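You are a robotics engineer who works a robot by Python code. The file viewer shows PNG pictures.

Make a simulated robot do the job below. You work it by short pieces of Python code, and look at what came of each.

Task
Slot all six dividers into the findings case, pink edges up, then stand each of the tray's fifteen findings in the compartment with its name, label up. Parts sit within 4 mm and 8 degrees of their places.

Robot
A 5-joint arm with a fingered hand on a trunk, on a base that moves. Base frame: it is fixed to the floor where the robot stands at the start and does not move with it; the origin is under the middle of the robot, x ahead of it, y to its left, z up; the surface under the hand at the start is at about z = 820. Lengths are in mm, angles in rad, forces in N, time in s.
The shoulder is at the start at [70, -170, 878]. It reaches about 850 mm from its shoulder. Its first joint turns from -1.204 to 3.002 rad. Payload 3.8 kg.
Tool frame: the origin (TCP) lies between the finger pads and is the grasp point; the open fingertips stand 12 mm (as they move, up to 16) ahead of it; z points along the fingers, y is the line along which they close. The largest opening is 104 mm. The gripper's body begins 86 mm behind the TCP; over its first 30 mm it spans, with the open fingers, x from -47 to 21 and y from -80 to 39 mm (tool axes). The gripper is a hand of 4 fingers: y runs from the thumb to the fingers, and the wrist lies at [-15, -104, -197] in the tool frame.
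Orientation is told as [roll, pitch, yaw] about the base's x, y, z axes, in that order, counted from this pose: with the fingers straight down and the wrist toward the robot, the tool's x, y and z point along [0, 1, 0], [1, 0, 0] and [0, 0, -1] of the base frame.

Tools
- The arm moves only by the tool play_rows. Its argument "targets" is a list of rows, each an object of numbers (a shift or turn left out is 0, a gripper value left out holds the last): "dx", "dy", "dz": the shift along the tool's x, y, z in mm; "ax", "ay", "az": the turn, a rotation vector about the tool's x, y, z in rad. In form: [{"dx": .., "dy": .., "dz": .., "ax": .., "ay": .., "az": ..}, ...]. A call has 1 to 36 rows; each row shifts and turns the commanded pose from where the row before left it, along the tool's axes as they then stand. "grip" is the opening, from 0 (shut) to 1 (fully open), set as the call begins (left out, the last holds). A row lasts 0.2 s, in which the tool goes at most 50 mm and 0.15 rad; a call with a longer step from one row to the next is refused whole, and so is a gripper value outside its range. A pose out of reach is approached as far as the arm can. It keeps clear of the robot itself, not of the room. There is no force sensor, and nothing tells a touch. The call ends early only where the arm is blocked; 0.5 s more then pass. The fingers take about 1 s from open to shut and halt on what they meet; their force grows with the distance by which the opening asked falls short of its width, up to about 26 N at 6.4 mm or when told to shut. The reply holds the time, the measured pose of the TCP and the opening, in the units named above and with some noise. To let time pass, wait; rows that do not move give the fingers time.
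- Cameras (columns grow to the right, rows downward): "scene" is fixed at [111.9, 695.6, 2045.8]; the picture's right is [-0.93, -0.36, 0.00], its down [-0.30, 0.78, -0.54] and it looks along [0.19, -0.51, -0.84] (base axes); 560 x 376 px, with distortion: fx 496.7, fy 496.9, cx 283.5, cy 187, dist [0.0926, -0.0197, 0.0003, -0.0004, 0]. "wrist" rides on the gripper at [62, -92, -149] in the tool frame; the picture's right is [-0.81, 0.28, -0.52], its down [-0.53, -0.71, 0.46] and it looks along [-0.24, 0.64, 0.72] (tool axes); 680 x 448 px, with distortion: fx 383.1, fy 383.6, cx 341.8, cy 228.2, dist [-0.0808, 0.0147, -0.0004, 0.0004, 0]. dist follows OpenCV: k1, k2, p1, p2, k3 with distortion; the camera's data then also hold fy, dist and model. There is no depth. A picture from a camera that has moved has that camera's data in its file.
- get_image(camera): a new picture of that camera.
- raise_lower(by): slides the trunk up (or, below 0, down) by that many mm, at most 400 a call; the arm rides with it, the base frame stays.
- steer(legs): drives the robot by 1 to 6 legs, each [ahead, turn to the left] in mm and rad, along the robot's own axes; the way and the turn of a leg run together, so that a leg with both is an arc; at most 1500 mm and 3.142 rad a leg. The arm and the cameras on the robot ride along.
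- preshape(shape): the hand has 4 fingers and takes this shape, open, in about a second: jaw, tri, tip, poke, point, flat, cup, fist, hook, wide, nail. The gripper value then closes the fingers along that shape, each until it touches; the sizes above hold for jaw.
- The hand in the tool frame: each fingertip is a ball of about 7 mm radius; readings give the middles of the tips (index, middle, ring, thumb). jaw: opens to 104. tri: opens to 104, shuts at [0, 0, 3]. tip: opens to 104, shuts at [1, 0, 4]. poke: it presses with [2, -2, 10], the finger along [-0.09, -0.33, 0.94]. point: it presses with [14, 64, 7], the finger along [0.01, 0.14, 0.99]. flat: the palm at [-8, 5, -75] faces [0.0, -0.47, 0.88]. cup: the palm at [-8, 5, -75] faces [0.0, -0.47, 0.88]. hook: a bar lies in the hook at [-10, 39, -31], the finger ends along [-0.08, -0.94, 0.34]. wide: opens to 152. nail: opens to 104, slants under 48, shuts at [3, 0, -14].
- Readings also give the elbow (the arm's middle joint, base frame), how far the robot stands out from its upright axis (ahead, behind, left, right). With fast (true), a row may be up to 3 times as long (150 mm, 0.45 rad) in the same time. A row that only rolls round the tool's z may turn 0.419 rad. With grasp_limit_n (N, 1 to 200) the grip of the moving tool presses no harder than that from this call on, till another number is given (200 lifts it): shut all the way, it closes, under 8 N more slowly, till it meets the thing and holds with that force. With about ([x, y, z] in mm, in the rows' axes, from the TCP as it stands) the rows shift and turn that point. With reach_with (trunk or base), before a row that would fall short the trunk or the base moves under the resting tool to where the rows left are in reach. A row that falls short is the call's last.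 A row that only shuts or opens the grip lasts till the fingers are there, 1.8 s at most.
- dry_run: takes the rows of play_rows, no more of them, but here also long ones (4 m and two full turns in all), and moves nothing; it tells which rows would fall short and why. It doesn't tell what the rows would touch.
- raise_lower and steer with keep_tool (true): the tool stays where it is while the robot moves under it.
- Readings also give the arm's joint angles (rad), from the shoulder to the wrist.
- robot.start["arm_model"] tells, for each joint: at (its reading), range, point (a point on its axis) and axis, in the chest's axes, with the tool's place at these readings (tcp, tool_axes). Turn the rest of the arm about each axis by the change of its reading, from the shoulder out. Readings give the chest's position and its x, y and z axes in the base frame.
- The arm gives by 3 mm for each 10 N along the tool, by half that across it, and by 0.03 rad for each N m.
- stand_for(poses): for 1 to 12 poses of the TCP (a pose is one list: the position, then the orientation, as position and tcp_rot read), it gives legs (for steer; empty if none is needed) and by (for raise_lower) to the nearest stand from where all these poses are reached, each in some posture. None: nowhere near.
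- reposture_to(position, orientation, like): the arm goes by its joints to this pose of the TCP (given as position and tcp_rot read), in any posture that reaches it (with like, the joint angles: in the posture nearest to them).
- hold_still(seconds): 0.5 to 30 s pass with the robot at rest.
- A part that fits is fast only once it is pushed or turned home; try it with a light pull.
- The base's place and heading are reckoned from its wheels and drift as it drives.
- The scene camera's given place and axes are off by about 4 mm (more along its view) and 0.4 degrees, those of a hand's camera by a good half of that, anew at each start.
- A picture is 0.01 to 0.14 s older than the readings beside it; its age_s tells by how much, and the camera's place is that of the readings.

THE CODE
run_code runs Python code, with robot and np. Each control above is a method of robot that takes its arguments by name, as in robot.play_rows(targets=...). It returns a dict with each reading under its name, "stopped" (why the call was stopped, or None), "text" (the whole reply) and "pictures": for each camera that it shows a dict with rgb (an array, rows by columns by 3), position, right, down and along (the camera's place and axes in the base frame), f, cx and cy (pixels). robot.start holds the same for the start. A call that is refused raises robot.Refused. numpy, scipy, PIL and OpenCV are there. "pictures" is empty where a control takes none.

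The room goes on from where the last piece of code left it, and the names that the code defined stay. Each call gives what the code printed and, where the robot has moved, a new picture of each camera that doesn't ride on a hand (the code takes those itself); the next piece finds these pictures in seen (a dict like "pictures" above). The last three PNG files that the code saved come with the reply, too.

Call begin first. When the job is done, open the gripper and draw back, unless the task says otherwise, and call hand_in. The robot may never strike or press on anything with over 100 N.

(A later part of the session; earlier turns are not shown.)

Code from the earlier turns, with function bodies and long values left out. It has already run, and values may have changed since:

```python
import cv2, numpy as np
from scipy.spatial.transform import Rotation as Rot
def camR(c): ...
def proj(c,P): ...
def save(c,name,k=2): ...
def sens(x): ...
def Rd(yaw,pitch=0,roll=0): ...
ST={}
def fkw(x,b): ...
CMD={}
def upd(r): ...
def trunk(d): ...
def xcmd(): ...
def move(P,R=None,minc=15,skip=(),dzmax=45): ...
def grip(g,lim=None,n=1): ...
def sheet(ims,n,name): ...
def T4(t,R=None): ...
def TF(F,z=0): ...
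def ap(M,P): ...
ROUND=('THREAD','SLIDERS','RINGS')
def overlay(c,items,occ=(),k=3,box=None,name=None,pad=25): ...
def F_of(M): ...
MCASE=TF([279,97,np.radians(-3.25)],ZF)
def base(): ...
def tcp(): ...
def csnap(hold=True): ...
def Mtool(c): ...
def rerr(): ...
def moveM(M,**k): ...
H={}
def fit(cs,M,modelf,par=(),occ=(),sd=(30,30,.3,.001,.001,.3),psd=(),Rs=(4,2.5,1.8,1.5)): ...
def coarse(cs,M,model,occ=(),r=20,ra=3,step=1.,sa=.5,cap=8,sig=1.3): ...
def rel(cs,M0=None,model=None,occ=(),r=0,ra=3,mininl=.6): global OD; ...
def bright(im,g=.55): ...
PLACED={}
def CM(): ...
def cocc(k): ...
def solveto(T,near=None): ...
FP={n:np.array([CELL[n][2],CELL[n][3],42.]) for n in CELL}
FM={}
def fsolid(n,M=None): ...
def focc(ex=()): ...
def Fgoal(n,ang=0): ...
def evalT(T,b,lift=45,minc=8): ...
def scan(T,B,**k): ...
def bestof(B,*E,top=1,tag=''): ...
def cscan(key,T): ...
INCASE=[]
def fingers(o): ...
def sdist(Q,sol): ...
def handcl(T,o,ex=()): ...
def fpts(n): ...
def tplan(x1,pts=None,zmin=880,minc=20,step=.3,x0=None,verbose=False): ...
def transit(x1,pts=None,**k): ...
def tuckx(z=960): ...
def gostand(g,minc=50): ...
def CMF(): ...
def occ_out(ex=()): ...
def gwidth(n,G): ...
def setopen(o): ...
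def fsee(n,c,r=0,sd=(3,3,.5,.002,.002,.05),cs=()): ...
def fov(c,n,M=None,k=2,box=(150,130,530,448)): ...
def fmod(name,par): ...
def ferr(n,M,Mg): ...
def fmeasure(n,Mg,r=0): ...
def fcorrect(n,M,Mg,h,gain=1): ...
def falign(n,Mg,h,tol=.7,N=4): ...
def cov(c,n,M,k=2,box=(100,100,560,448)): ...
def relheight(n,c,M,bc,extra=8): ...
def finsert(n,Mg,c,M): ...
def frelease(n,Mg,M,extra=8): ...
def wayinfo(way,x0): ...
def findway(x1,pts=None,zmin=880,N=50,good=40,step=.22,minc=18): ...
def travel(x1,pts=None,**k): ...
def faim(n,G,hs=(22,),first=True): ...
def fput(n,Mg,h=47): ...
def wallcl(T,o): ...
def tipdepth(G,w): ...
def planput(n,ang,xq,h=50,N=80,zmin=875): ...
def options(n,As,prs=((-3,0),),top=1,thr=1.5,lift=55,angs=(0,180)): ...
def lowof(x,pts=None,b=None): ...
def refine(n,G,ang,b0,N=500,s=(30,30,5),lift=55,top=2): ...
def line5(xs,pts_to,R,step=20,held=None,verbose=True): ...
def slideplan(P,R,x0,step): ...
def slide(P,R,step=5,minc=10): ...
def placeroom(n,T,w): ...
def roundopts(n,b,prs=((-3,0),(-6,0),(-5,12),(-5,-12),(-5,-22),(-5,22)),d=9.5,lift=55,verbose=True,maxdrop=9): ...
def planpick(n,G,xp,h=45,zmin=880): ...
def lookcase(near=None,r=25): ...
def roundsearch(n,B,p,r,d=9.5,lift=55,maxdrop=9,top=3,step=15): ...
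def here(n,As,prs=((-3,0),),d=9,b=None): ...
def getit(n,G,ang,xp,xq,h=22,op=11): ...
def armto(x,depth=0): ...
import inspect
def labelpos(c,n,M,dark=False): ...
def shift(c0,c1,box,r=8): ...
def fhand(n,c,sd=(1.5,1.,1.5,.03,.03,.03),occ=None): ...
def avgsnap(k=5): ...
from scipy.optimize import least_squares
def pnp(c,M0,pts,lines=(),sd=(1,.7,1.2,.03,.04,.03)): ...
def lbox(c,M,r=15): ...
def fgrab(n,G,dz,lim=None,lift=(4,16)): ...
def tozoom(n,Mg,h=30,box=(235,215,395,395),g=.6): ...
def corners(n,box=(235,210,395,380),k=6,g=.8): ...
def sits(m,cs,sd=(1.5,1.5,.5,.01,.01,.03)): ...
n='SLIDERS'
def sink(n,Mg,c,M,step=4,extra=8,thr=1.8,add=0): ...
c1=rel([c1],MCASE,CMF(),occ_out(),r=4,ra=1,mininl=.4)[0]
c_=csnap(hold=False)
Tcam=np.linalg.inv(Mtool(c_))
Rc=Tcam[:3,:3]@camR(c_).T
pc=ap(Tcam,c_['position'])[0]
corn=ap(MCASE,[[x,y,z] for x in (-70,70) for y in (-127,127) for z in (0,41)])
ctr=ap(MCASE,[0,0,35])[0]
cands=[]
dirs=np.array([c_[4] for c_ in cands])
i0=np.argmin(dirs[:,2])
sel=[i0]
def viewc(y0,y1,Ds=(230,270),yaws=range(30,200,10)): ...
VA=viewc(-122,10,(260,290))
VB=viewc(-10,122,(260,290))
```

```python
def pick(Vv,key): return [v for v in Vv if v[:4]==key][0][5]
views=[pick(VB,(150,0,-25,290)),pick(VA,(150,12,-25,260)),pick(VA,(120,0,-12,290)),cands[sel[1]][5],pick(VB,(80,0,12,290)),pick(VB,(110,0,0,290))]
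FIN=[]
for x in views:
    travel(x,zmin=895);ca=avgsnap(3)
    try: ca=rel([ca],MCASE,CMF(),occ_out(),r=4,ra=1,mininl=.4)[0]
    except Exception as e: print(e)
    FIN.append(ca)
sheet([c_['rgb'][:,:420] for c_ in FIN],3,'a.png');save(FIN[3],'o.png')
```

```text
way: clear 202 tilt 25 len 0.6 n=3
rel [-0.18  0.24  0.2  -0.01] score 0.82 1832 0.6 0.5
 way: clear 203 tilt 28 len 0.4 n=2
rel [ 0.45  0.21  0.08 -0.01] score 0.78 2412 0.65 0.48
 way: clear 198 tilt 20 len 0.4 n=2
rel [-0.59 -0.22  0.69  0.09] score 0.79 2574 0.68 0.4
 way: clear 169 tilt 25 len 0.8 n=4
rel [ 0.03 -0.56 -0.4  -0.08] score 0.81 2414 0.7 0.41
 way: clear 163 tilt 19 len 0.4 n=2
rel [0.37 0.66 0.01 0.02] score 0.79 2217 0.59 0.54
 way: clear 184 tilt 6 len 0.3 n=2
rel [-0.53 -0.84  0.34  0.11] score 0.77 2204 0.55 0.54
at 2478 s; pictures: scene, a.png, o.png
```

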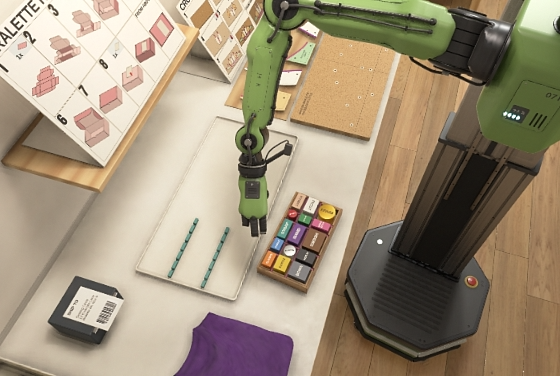

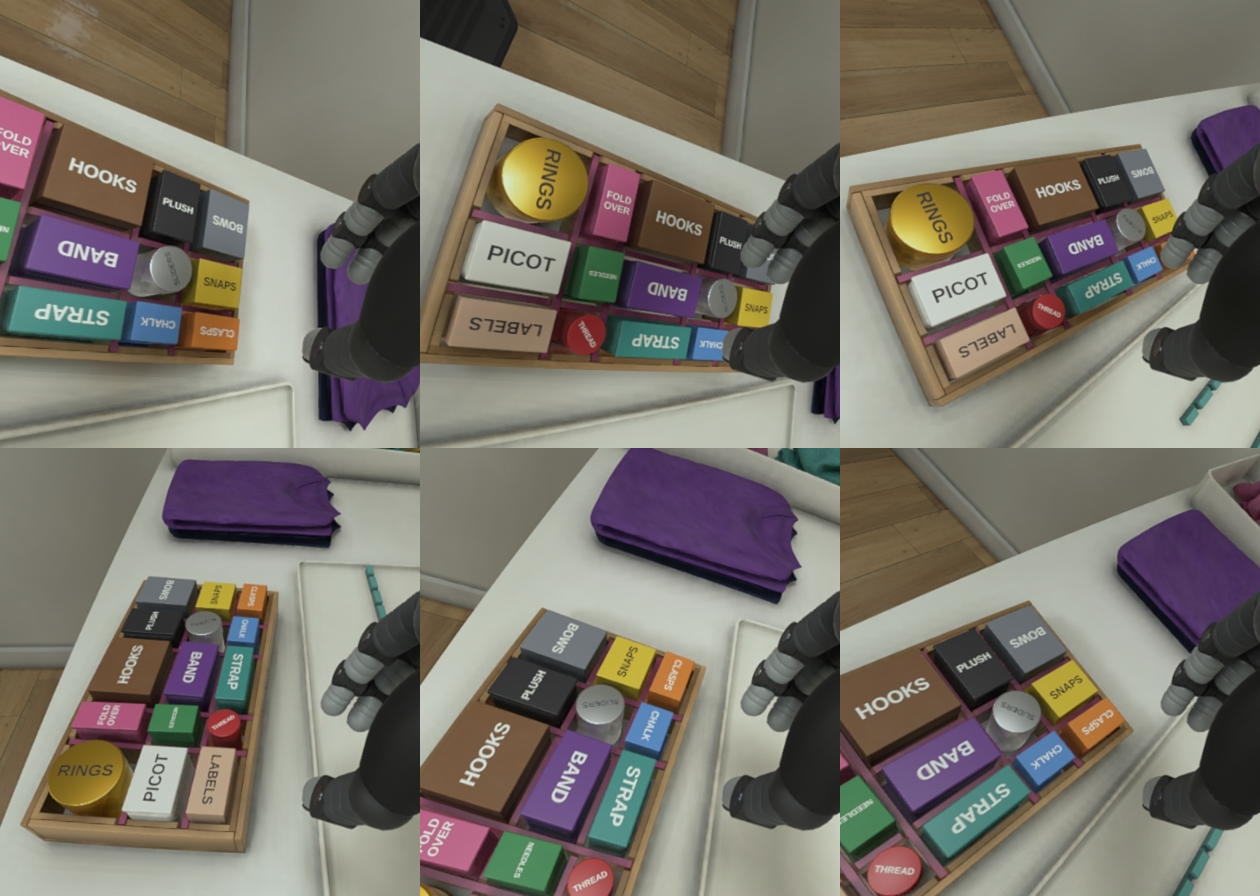

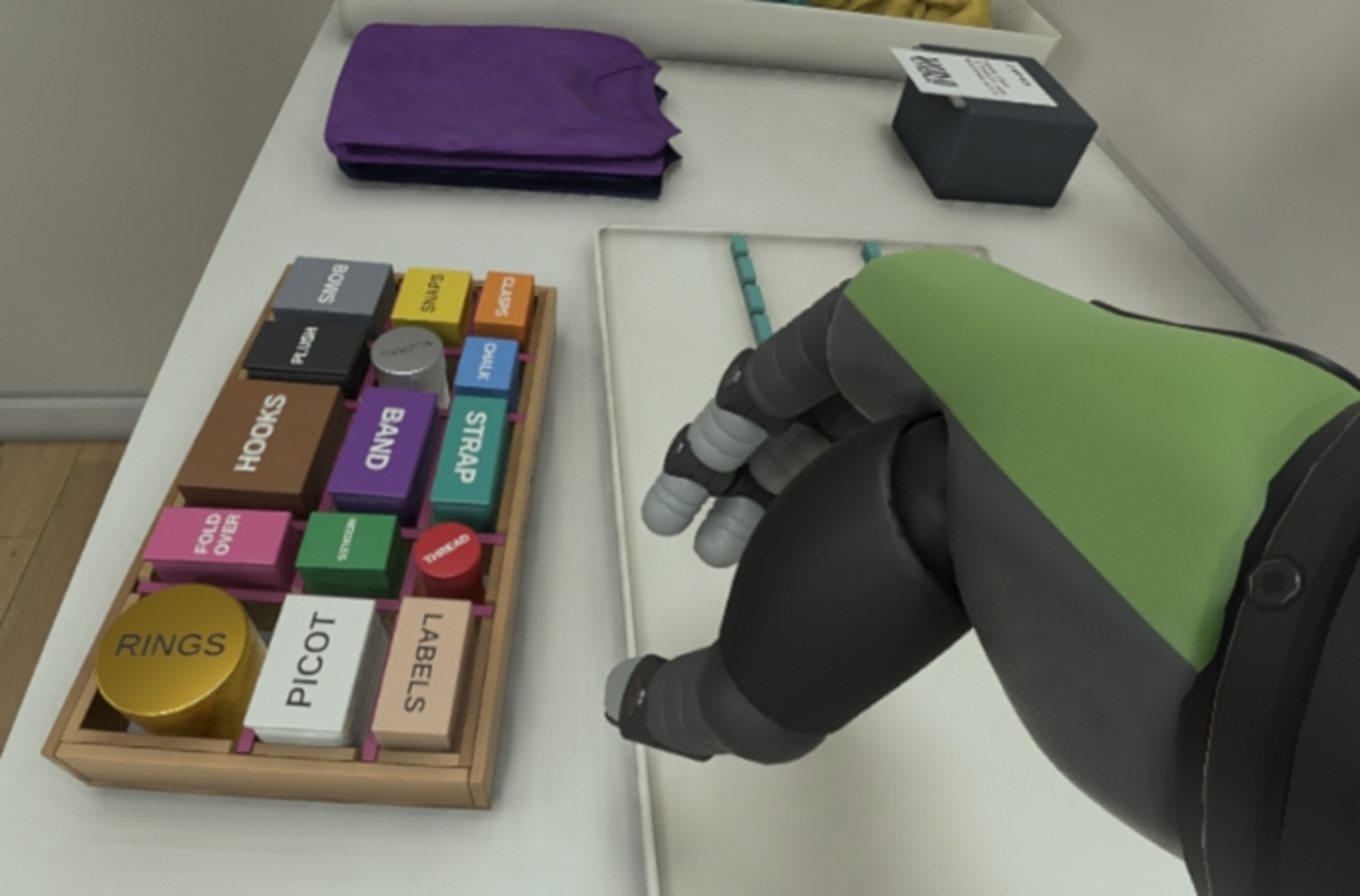

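```python
def fitall(cs,names=None):
    R_={}
    for m in (names or INCASE):
        Mg=Fgoal(m,0);M,s=coarse(cs,Mg,fmod(m,FP[m]),focc([m])+cocc(''),r=3.5,ra=0 if m in ROUND else 4,step=.7,sa=2)
        M,_,inf=fit(cs,M,fmod(m,FP[m]),occ=focc([m])+cocc(''),sd=(2,2,3,.06,.06,.04),Rs=(4,3,2,1.5));E=np.linalg.inv(Mg)@M;ctr=ap(E,[0,0,-FP[m][2]/2])[0]+[0,0,FP[m][2]/2];bc,rv=ferr(m,M,Mg)
        print('%-8s top'%m,E[:3,3].round(1),'centre',ctr.round(1),'|%.1f|'%np.linalg.norm(ctr),'rot',rv.round(1),inf['inl'],inf['n']);R_[m]=M
    return R_
R_=fitall(FIN)
sheet([overlay(c_,[(R_['SLIDERS'],fmod('SLIDERS',FP['SLIDERS']))],occ=focc(['SLIDERS'])+cocc(''),k=4,box=tuple(int(v) for v in np.r_[proj(c_,R_['SLIDERS'][:3,3])[0]-55,proj(c_,R_['SLIDERS'][:3,3])[0]+55])) for c_ in FIN],3,'a.png')
```

```text
STRAP    top [-0.5  1.4 -0.1] centre [-1.3  1.2 -0.1] |1.8| rot [-0.4  2.3  0.8] 0.93 818
FOLD     top [-0.4 -1.2  1.8] centre [-0.7 -1.8  1.8] |2.7| rot [-1.6  1.   2.7] 0.86 442
BOWS     top [ 0.9 -0.3  0.8] centre [0.7 0.  0.8] |1.1| rot [1.  0.5 0.4] 0.89 792
CLASPS   top [0.2 1.3 0.7] centre [-0.2  1.7  0.7] |1.9| rot [ 1.3  1.  -0.1] 0.83 578
LABELS   top [-0.6 -1.3  1.8] centre [-0.5 -0.3  1.9] |2.0| rot [ 2.6 -0.2 -0.1] 0.68 469
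RINGS    top [-0.5 -0.7 -0.7] centre [-0.3 -0.6 -0.7] |1.0| rot [ 0.2 -0.5  0. ] 0.89 419
THREAD   top [-0.7 -0.2  1.2] centre [-1.3  0.4  1.2] |1.9| rot [ 1.8  1.9 -0. ] 0.87 308
CHALK    top [-1.5 -1.6  1.1] centre [-1.6 -0.5  1.1] |2.0| rot [ 3.3  0.3 -0.1] 0.84 678
HOOKS    top [-0.7 -0.   0.8] centre [-0.7  0.4  0.8] |1.2| rot [1.2 0.1 0.1] 0.76 1112
PLUSH    top [ 0.5  0.1 -0.2] centre [ 1.  -0.2 -0.2] |1.1| rot [-0.9 -1.5 -0.4] 0.88 638
BAND     top [ 0.4  2.2 -0.4] centre [ 1.2  2.2 -0.4] |2.5| rot [-0.1 -2.5 -1. ] 0.89 833
PICOT    top [-1.  -1.7 -0.5] centre [-2.2 -1.9 -0.5] |3.0| rot [-0.6  3.6  0.4] 0.87 366
SNAPS    top [ 1.  -1.1  1. ] centre [ 0.5 -0.6  1. ] |1.2| rot [1.5 1.4 1.6] 0.79 670
NEEDLES  top [-1.5  0.8  1.3] centre [-1.6  1.1  1.3] |2.4| rot [0.8 0.2 2.3] 0.74 636
SLIDERS  top [-2.7  2.5  0.4] centre [-2.5  2.9  0.4] |3.9| rot [ 1.3 -0.6  0. ] 0.93 536
at 2478 s; pictures: a.png
```

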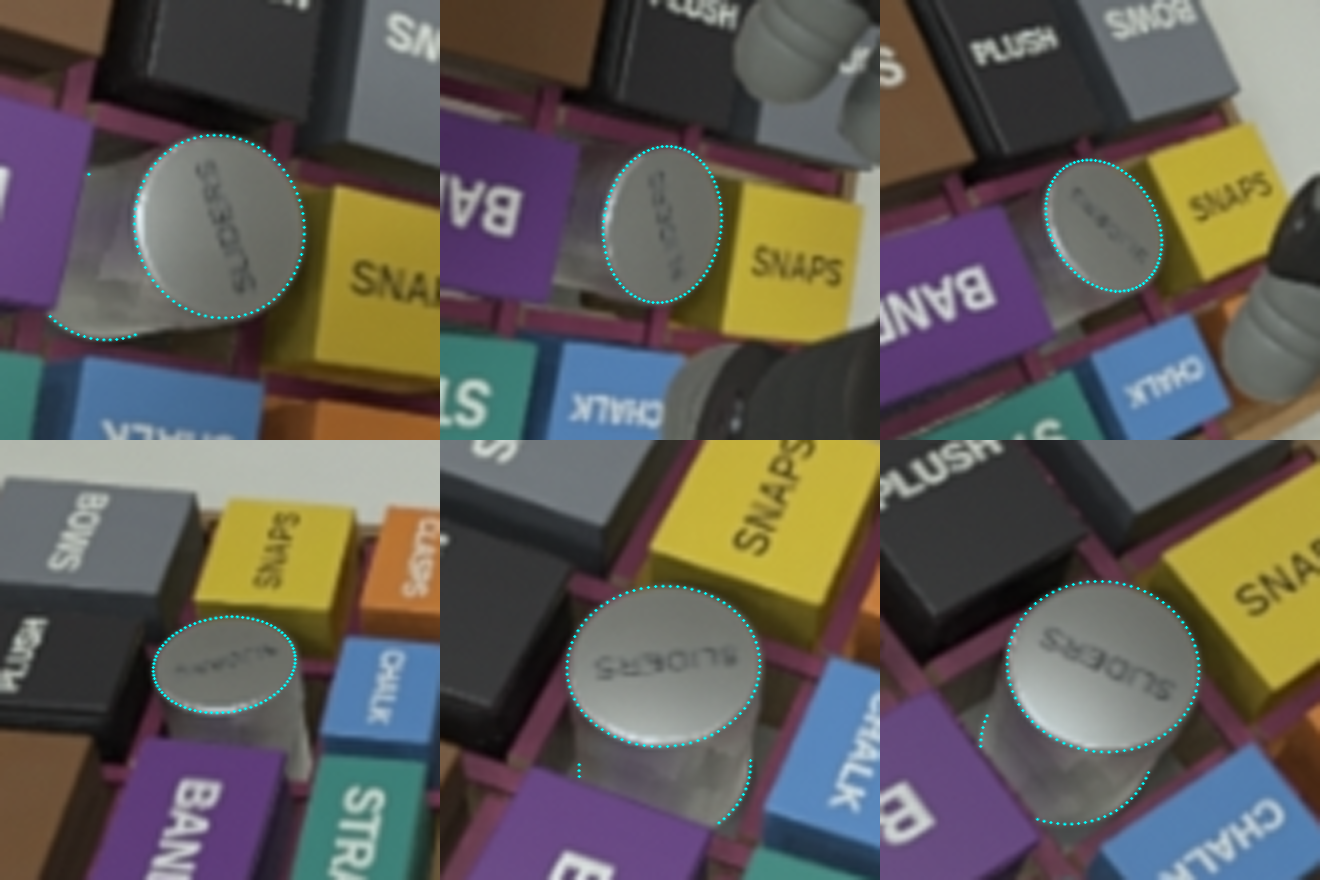

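```python
def fitup(cs,names=None):
    for m in (names or INCASE):
        Mg=Fgoal(m,0);M,s=coarse(cs,Mg,fmod(m,FP[m]),focc([m])+cocc(''),r=3.5,ra=0 if m in ROUND else 4,step=.7,sa=2)
        M,_,inf=fit(cs,M,fmod(m,FP[m]),occ=focc([m])+cocc(''),sd=(2,2,.02,.0002,.0002,.04),Rs=(3,2,1.5));bc,rv=ferr(m,M,Mg);FM[m]=TF(F_of(M),Mg[2,3])
        print('%-8s'%m,bc.round(1),'|%.1f|'%np.linalg.norm(bc),'rot',rv.round(1),inf['inl'],inf['n'])
fitup(FIN)
FIN=[rel([c_],MCASE,CMF(),occ_out(),mininl=.4)[0] for c_ in FIN]
fitup(FIN)
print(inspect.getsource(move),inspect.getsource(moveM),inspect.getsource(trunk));print(PLACED if not isinstance(PLACED,dict) else list(PLACED))
```

```text
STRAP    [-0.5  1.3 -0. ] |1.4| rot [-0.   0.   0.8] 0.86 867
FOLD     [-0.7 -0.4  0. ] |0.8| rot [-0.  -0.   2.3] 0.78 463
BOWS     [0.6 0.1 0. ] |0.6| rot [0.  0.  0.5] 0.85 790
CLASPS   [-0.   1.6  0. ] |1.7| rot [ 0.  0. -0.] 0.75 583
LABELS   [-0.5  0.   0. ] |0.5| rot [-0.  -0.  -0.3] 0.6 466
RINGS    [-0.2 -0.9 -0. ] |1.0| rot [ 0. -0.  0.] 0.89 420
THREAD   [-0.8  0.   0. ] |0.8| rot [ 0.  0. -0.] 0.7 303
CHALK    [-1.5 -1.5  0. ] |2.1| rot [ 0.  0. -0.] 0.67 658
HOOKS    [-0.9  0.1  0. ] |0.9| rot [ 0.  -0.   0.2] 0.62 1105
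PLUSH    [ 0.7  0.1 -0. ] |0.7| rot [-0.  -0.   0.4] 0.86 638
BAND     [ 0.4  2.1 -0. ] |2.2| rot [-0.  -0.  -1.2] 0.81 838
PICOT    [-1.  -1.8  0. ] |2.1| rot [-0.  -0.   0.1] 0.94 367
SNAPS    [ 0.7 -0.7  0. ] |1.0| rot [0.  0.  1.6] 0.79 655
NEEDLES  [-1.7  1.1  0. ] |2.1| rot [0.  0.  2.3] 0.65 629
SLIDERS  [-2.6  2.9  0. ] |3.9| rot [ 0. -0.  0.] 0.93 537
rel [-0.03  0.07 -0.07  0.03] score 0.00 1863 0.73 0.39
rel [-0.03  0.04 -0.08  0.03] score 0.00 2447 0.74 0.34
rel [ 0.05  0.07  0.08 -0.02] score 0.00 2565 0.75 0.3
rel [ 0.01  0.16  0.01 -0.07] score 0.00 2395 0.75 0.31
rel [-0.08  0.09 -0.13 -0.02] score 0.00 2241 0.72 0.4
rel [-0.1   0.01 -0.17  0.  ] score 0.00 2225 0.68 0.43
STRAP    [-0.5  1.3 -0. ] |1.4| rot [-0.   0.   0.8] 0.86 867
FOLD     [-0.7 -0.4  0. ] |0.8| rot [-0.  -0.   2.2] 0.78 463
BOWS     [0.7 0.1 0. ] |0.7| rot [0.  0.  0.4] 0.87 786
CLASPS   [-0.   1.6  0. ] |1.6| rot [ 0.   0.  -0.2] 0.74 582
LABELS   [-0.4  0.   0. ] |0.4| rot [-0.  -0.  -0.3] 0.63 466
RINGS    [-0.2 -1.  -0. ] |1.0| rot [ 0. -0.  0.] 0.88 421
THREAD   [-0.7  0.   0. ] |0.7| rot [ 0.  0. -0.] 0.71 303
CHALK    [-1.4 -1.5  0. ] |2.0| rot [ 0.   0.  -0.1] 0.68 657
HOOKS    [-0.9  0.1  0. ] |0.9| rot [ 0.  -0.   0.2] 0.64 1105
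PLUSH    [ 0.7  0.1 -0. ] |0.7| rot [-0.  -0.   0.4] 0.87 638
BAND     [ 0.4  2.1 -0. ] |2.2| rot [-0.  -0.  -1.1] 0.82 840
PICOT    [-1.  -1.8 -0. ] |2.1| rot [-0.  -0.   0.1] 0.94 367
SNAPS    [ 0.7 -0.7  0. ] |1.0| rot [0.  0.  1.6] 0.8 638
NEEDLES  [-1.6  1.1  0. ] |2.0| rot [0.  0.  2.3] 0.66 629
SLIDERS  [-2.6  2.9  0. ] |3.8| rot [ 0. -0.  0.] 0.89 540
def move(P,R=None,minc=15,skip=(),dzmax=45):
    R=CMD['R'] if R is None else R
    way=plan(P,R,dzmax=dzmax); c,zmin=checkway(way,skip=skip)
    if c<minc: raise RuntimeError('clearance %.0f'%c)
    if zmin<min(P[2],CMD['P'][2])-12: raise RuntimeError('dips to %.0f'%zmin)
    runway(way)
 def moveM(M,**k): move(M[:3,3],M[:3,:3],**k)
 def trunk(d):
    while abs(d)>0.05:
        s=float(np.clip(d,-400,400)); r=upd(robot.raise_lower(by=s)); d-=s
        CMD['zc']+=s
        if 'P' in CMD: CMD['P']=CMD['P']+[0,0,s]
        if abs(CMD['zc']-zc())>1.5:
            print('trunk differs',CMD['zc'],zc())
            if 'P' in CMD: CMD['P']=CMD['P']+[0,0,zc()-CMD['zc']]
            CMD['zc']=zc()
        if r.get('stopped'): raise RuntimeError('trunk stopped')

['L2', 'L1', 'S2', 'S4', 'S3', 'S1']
at 2478 s; pictures: none, as the robot has not moved
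```

```python
upd(robot.preshape(shape='poke'));upd(robot.hold_still(seconds=.6));print(ST['opening'],np.array(ST['fingertips']));c=csnap();save(c,'a.png')
```

```text
0.0 [[  1.7   1.1   1.6]
 [ -9.   -3.4 -47.2]
 [-24.9  -7.6 -54.7]
 [  6.8  -2.9 -41.7]]
at 2480 s; pictures: scene, a.png
```

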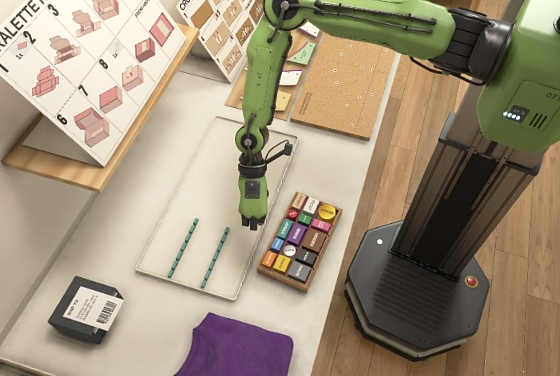

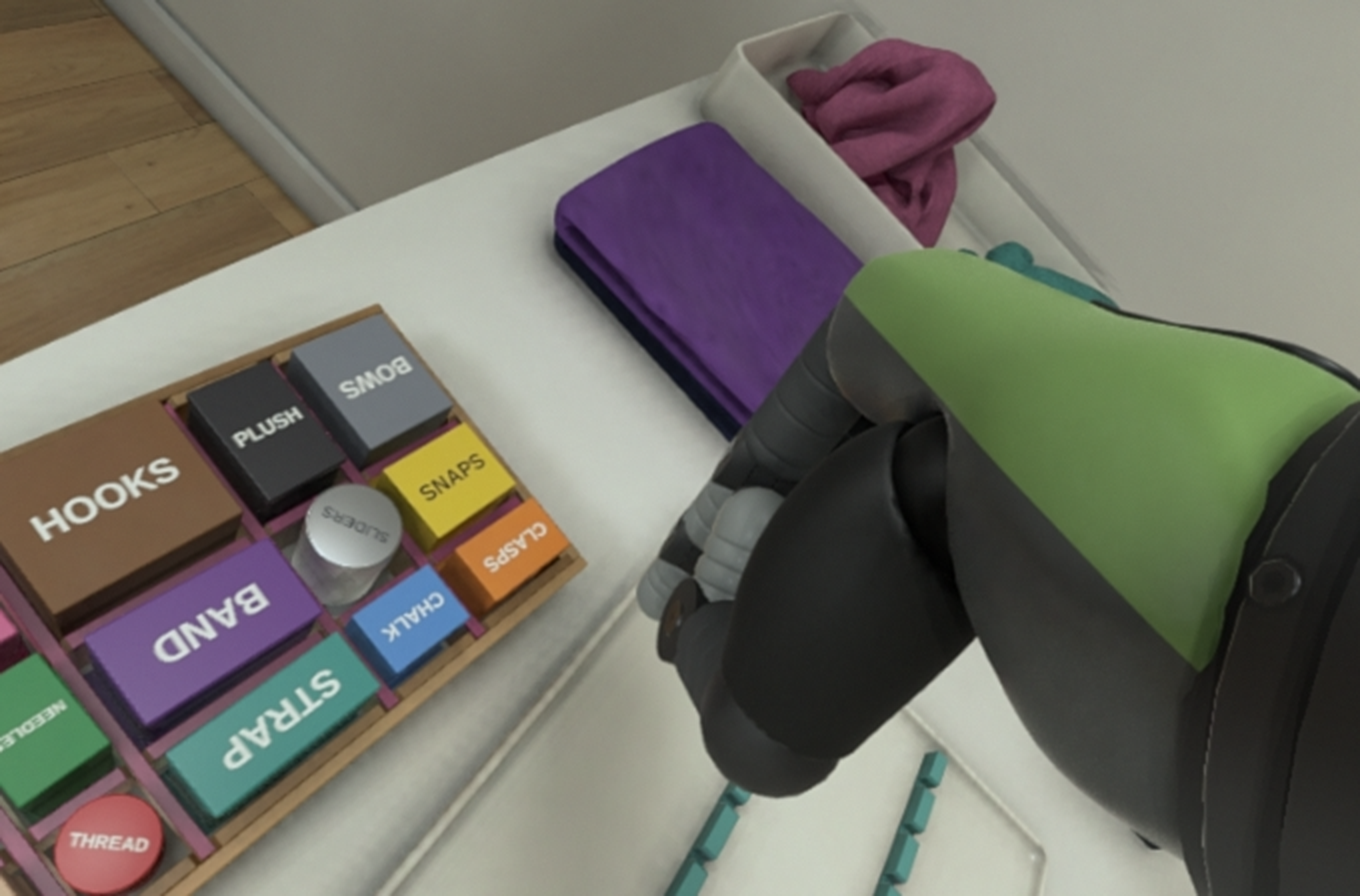

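```python
n='SLIDERS';TIP=np.array(ST['fingertips'])[0];Mg=Fgoal(n,0);off=ferr(n,FM[n],Mg)[0];u=-off[:2]/np.linalg.norm(off[:2]);uw=Mg[:3,:3]@np.r_[u,0];print(off,uw)
R=Rd(125,0,0);pt=FM[n][:3,3]-uw*8.5
T=T4(pt+[0,0,7.4+25]-R@TIP,R);x1=solveto(T,near=xcmd());print(x1.round(2),sens(x1));travel(x1,zmin=885)
def where():
    c=csnap();c=rel([c],MCASE,CMF(),occ_out([n])+[fsolid(n)],r=3,ra=1,mininl=.4)[0];tp=ap(np.linalg.inv(Mg)@Mtool(c),c['tips'][0])[0];print('  tip in cell',(tp-[0,0,7.4]).round(1),'tip in tool',c['tips'][0],'dz %.1f'%(tcp()[2]-CMD['P'][2]));return c,tp-[0,0,7.4]
c,tp=where();print('want',(off-np.r_[u,0]*8.5).round(1))
d=Mg[:3,:3]@(off-np.r_[u,0]*8.5+[0,0,10]-tp);move(CMD['P']+d);c,tp=where();sheet([bright(cov(c,n,FM[n]),.7)],2,'o.png')
```

```text
[-2.557  2.868  0.   ] [ 0.622 -0.783  0.   ]
[  -0.91    1.9     1.87    0.13    1.32 1287.02] (np.float64(0.9256254924954073), np.float64(1.4466505782640877), np.float64(3.5236468416636826))
 way: clear 185 tilt 0 len 0.2 n=1
rel [ 0.7   0.12 -0.46 -0.18] score 0.67 1775 0.57 0.46
  tip in cell [-9.2  8.5 25.2] tip in tool [1.7 1.1 1.6] dz -0.2
want [-8.2  9.2  0. ]
rel [-0.15  0.29  0.18  0.09] score 0.63 1626 0.51 0.46
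  tip in cell [-7.7  9.5  9.2] tip in tool [1.7 1.1 1.6] dz -0.8
at 2485 s; pictures: scene, o.png
```

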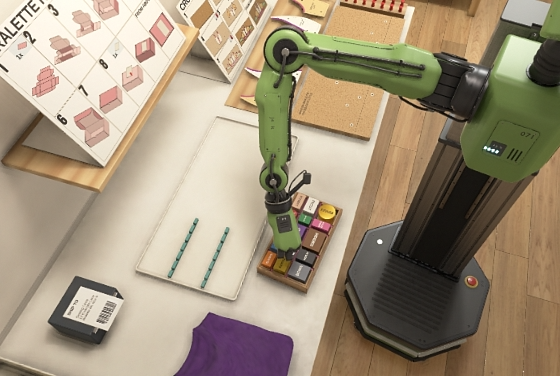

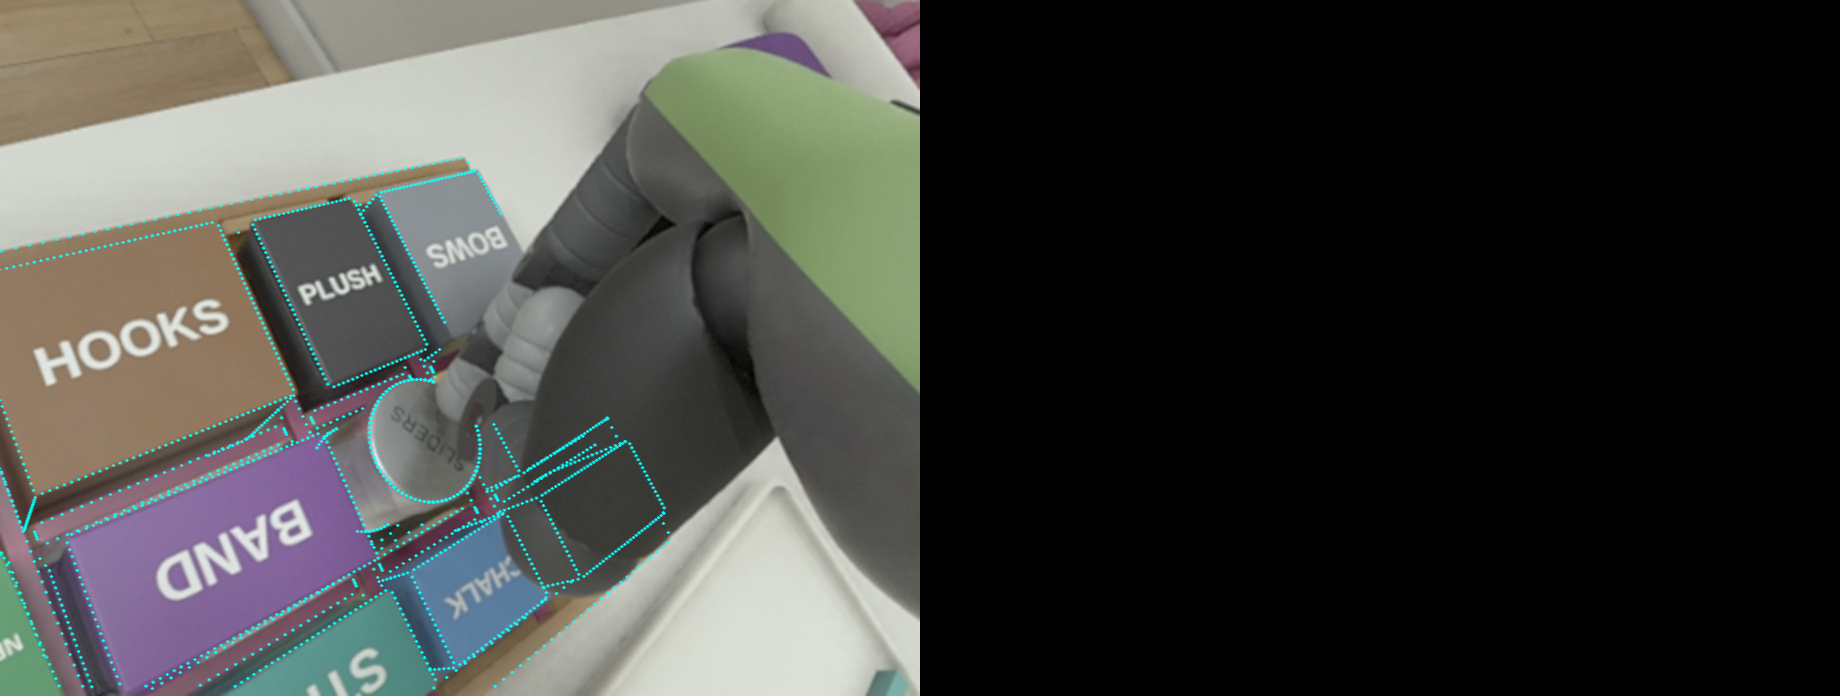

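```python
trunk(-6.5);c,tp=where();t0=c['tips'][0].copy();e0=rerr()
for i in range(5):
    trunk(-1);c,tp=where();print('   ',(rerr()-e0).round(2))
    if np.linalg.norm(c['tips'][0]-t0)>.45 or tp[2]<-1.3: break
sheet([bright(cov(c,n,FM[n],k=4,box=(240,230,400,390)),.7)],2,'o.png')
```

```text
rel [-0.15 -0.25  0.5  -0.01] score 0.65 1571 0.51 0.53
  tip in cell [-7.4  7.7  2. ] tip in tool [ 2.6 -0.5  2.8] dz 0.8
rel [-0.01  0.59 -0.23 -0.02] score 0.63 1552 0.47 0.47
  tip in cell [-7.3  7.7  2.3] tip in tool [ 1.5 -1.   2.3] dz 0.2
    [ 0.09  0.07 -0.  ]
at 2488 s; pictures: scene, o.png
```

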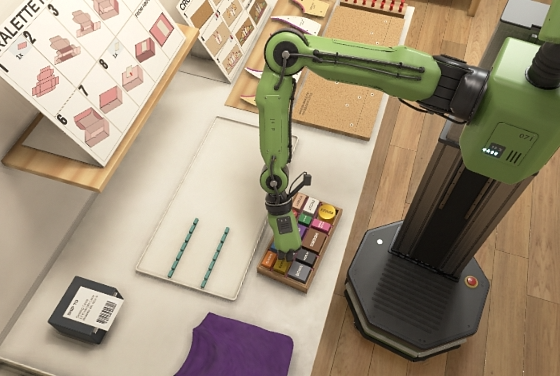

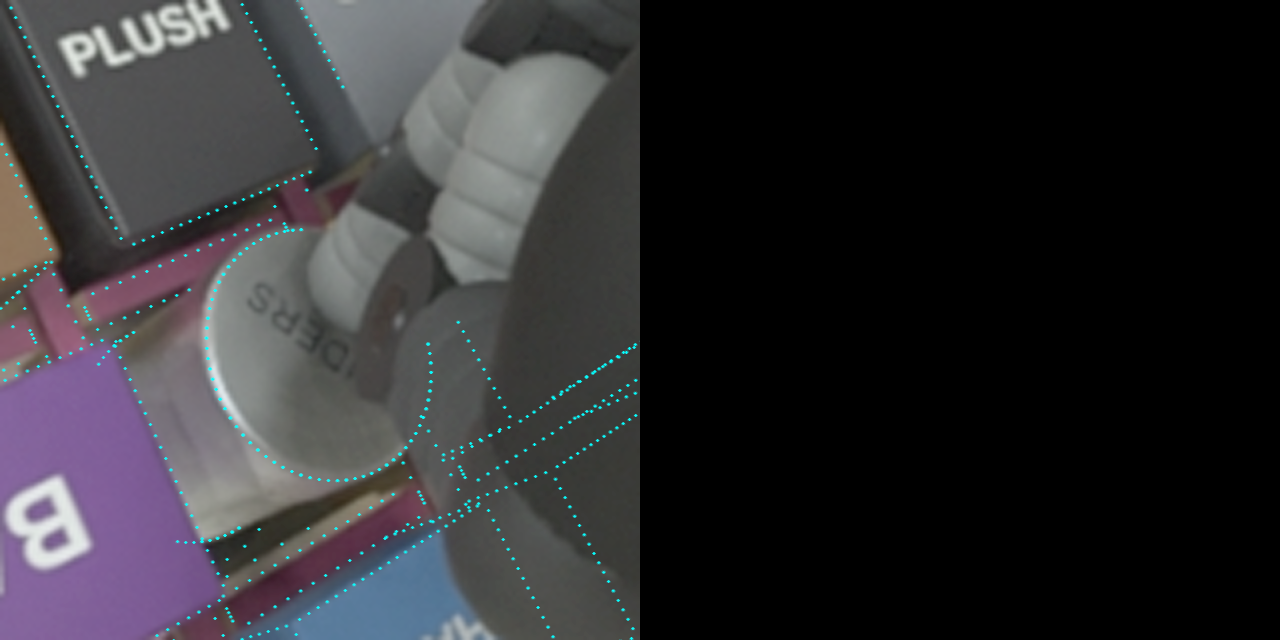

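```python
cf=c;fb=(318,272,338,300)
for i in range(3):
    trunk(-1);c,tp=where();print('   ',(rerr()-e0).round(2),shift(cf,c,fb))
sheet([bright(cov(c,n,FM[n],k=4,box=(240,230,400,390)),.7)],2,'o.png')
```

```text
rel [ 0.36 -0.39 -0.84  0.05] score 0.62 1538 0.49 0.52
  tip in cell [-8.8  8.6  0.4] tip in tool [ 2.3 -0.1  4.1] dz 1.2
    [0.03 0.16 0.11] (array([ 0.25, -0.25]), 0.992)
rel [-0.33 -0.01 -1.13 -0.02] score 0.60 1537 0.47 0.49
  tip in cell [-8.   8.   1.3] tip in tool [ 1.9 -0.8  2.8] dz 1.8
    [0.09 0.07 0.11] (array([-0.75,  1.25]), 0.99)
rel [ 0.81 -0.96 -1.49 -0.04] score 0.59 1521 0.49 0.51
  tip in cell [-8.9  9.   1.1] tip in tool [ 2.1 -0.6  3.1] dz 3.0
    [0.15 0.18 0.11] (array([ 1.75, -2.25]), 0.962)
at 2491 s; pictures: scene, o.png
```

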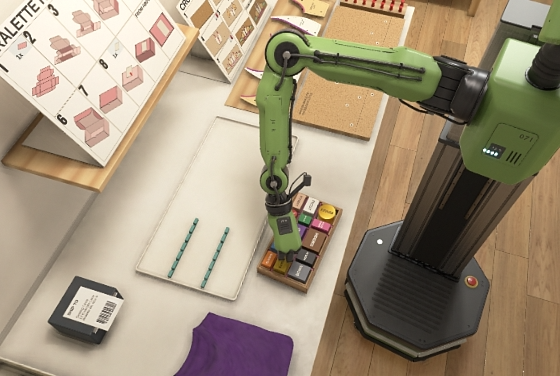

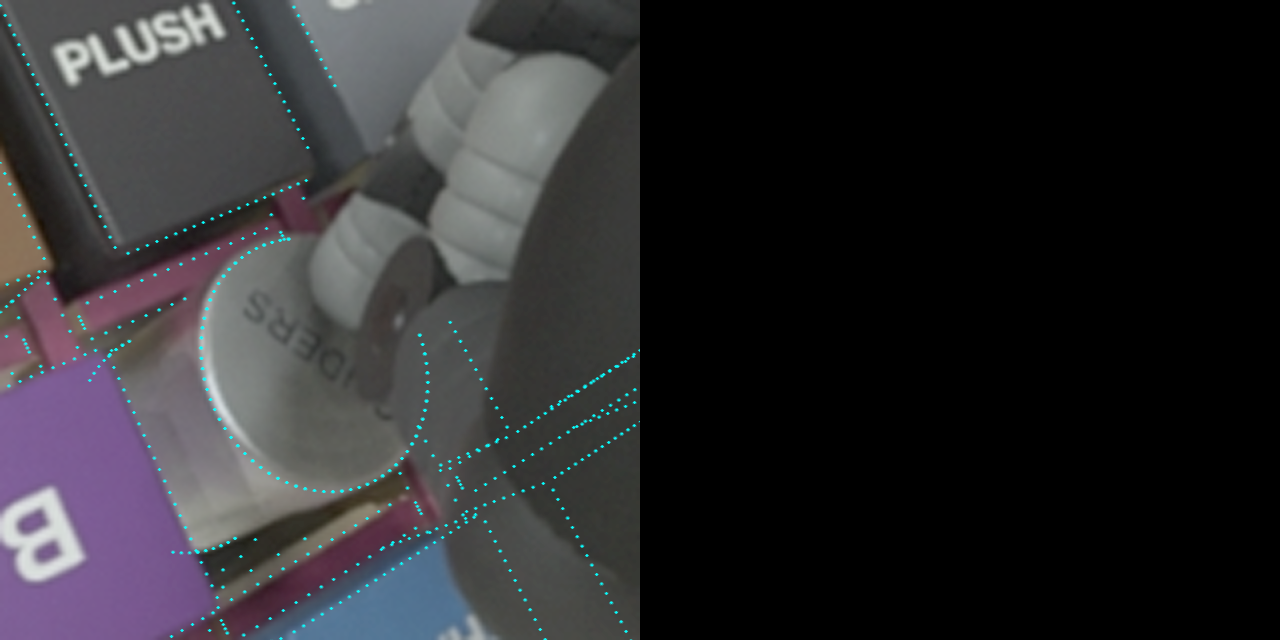

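```python
def nudge(dw):
    x=xcmd();b=base();P0,R0=fkw(x,b);p0=P0+R0@TIP
    def res(dq):
        P,R=fkw(x+np.r_[dq,0],b);return np.r_[(P+R@TIP-p0-dw)*10,Rot.from_matrix(R@R0.T).as_rotvec()*30]
    s=least_squares(res,np.zeros(5));print(' dq',s.x.round(4),'rot',np.degrees(s.fun[3:]/30).round(2));armto(x+np.r_[s.x,0])
def tin(c):
    M,s=coarse([c],FM[n],fmod(n,FP[n]),focc([n])+cocc(''),r=4,ra=0,step=.5)
    M,_,inf=fit([c],M,fmod(n,FP[n]),occ=focc([n])+cocc(''),sd=(2,2,.05,.0005,.0005,.001),Rs=(3,2,1.5));print('  tin',ferr(n,M,Mg)[0].round(1),inf['inl'],inf['n']);FM[n]=TF(F_of(M),Mg[2,3]);return M
trunk(1.3);c,tp=where();tin(c)
nudge(uw*2.5);c,tp=where();M=tin(c)
sheet([bright(cov(c,n,FM[n],k=4,box=(240,230,400,390)),.7)],2,'o.png')
```

```text
rel [-0.07  0.37 -0.98  0.02] score 0.63 1553 0.49 0.54
  tip in cell [-9.6 11.1  0.9] tip in tool [1.8 1.6 3.6] dz 2.7
  tin [-2.8  2.6  0. ] 0.53 72
 dq [ 0.001 -0.012 -0.02   0.042 -0.007] rot [-0.07  1.18  0.53]
rel [-0.52  0.2   0.68 -0.04] score 0.62 1598 0.47 0.5
  tip in cell [-3.1 -0.9  1. ] tip in tool [ 4.  -7.4  0.5] dz -0.2
  tin [-2.   0.8 -0. ] 0.67 61
at 2494 s; pictures: scene, o.png
```

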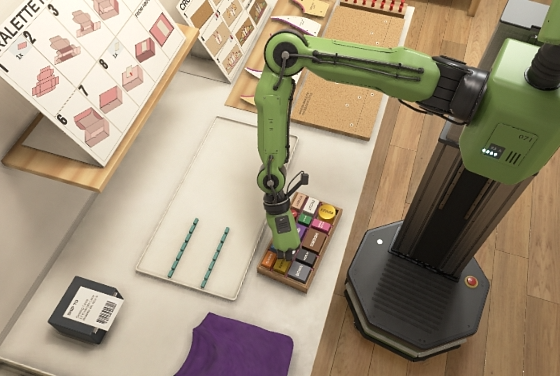

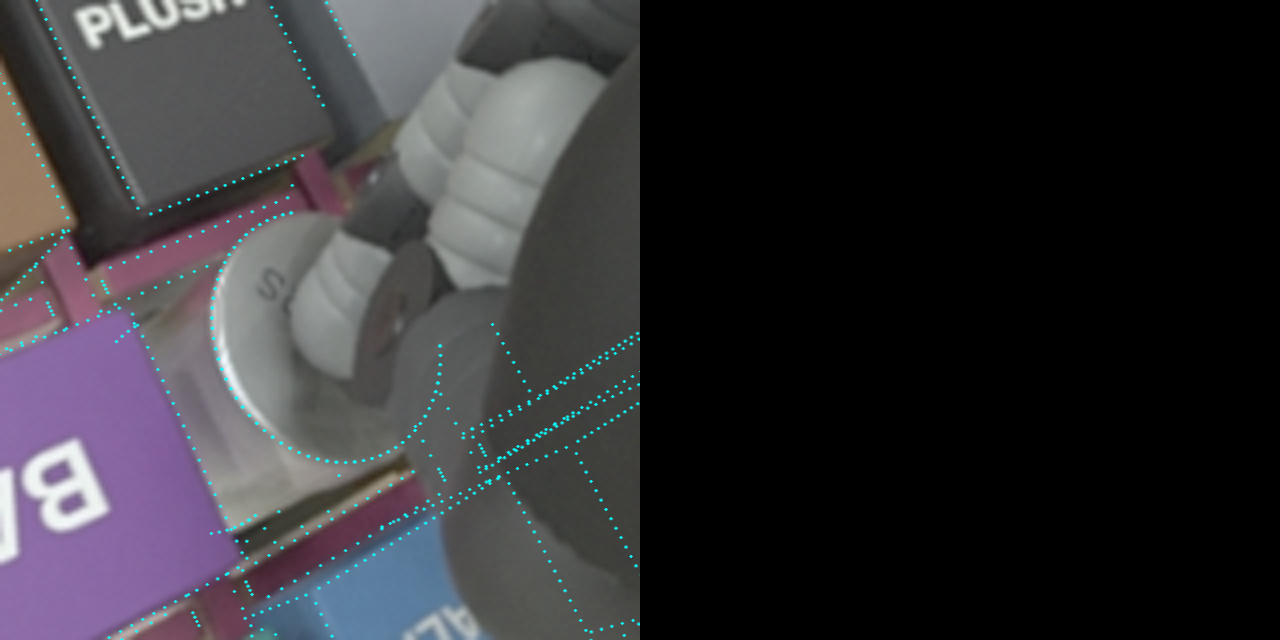

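```python
trunk(20);c,tp=where();M=tin(c);ims=[bright(cov(c,n,FM[n],k=4,box=(210,240,370,400)),.7)];trunk(25);c,tp=where();M=tin(c);ims.append(bright(cov(c,n,FM[n],k=4,box=(200,260,360,420)),.7));sheet(ims,2,'o.png')
```

```text
rel [ 0.25  0.26  0.47 -0.01] score 0.63 1807 0.5 0.51
  tip in cell [-7.7  7.9 18.5] tip in tool [2.3 1.8 2.6] dz -1.1
  tin [-1.6  0.8  0. ] 0.71 87
rel [ 0.46 -0.36  0.86  0.  ] score 0.69 1955 0.56 0.44
  tip in cell [-7.8  7.7 43.7] tip in tool [2.3 1.8 2.6] dz 0.3
  tin [-1.4  1.1  0. ] 0.81 93
at 2497 s; pictures: scene, o.png
```

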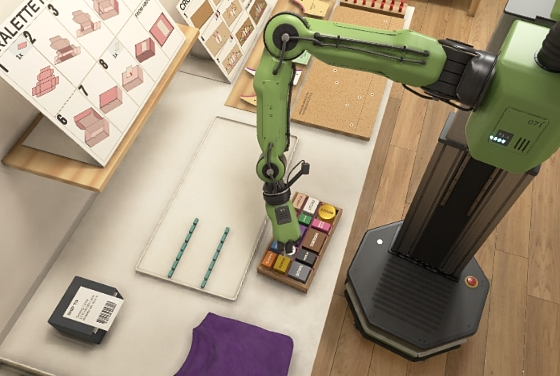

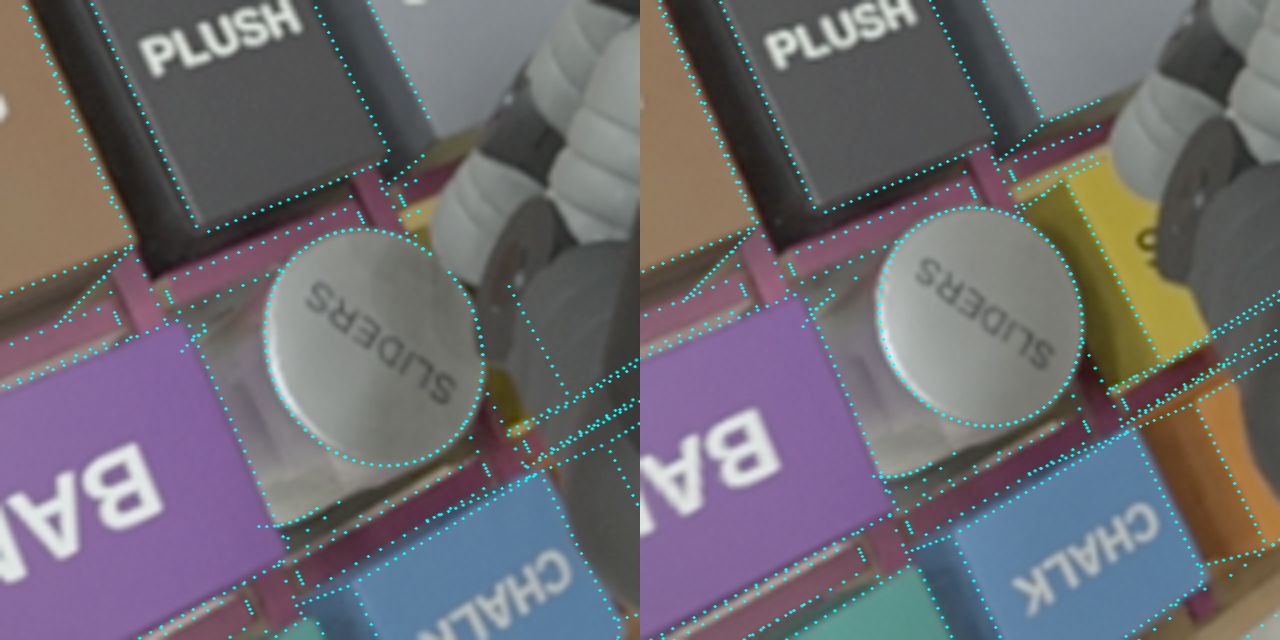

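```python
trunk(50);upd(robot.preshape(shape='tri'));grip(32/104,lim=8,n=5)
FIN=[]
for x in views[::-1]:
    travel(x,zmin=895);ca=avgsnap(3);ca=rel([ca],MCASE,CMF(),occ_out(),r=4,ra=1,mininl=.4)[0];FIN.append(ca)
fitup(FIN)
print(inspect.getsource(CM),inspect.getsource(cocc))
sheet([overlay(FIN[i],[(MCASE,CMF())],occ=occ_out(),k=2,box=(0,60,340,448)) for i in (1,2,4,5)],2,'a.png')
```

```text
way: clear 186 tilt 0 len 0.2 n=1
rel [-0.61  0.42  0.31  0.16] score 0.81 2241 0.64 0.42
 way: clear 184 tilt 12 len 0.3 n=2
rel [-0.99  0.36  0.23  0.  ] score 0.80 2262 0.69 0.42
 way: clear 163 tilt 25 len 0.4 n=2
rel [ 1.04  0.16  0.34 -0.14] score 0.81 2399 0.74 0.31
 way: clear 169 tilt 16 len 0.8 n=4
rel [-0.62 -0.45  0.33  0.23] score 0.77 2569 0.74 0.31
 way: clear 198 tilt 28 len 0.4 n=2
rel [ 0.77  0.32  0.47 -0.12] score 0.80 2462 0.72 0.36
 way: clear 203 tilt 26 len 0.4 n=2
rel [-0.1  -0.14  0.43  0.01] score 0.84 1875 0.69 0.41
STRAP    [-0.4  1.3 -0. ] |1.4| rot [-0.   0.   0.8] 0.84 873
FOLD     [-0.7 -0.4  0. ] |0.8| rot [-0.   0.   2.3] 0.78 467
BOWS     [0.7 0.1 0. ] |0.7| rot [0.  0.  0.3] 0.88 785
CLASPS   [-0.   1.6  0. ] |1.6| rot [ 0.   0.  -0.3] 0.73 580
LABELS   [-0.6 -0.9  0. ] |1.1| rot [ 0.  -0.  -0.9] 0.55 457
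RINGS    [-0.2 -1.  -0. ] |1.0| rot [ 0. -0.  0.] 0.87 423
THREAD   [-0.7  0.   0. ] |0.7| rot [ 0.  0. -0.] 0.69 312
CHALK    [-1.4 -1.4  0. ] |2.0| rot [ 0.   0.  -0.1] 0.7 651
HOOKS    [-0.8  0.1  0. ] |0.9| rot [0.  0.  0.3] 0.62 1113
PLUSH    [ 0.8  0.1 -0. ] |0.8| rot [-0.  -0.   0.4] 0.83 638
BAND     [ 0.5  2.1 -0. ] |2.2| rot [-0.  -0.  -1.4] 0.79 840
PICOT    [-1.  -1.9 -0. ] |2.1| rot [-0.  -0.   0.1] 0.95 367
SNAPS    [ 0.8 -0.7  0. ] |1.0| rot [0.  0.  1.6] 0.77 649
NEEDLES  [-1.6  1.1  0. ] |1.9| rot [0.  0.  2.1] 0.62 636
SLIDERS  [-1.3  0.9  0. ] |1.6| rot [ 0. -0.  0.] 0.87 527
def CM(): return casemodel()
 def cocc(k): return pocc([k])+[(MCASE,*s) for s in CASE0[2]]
at 2525 s; pictures: scene, a.png
```

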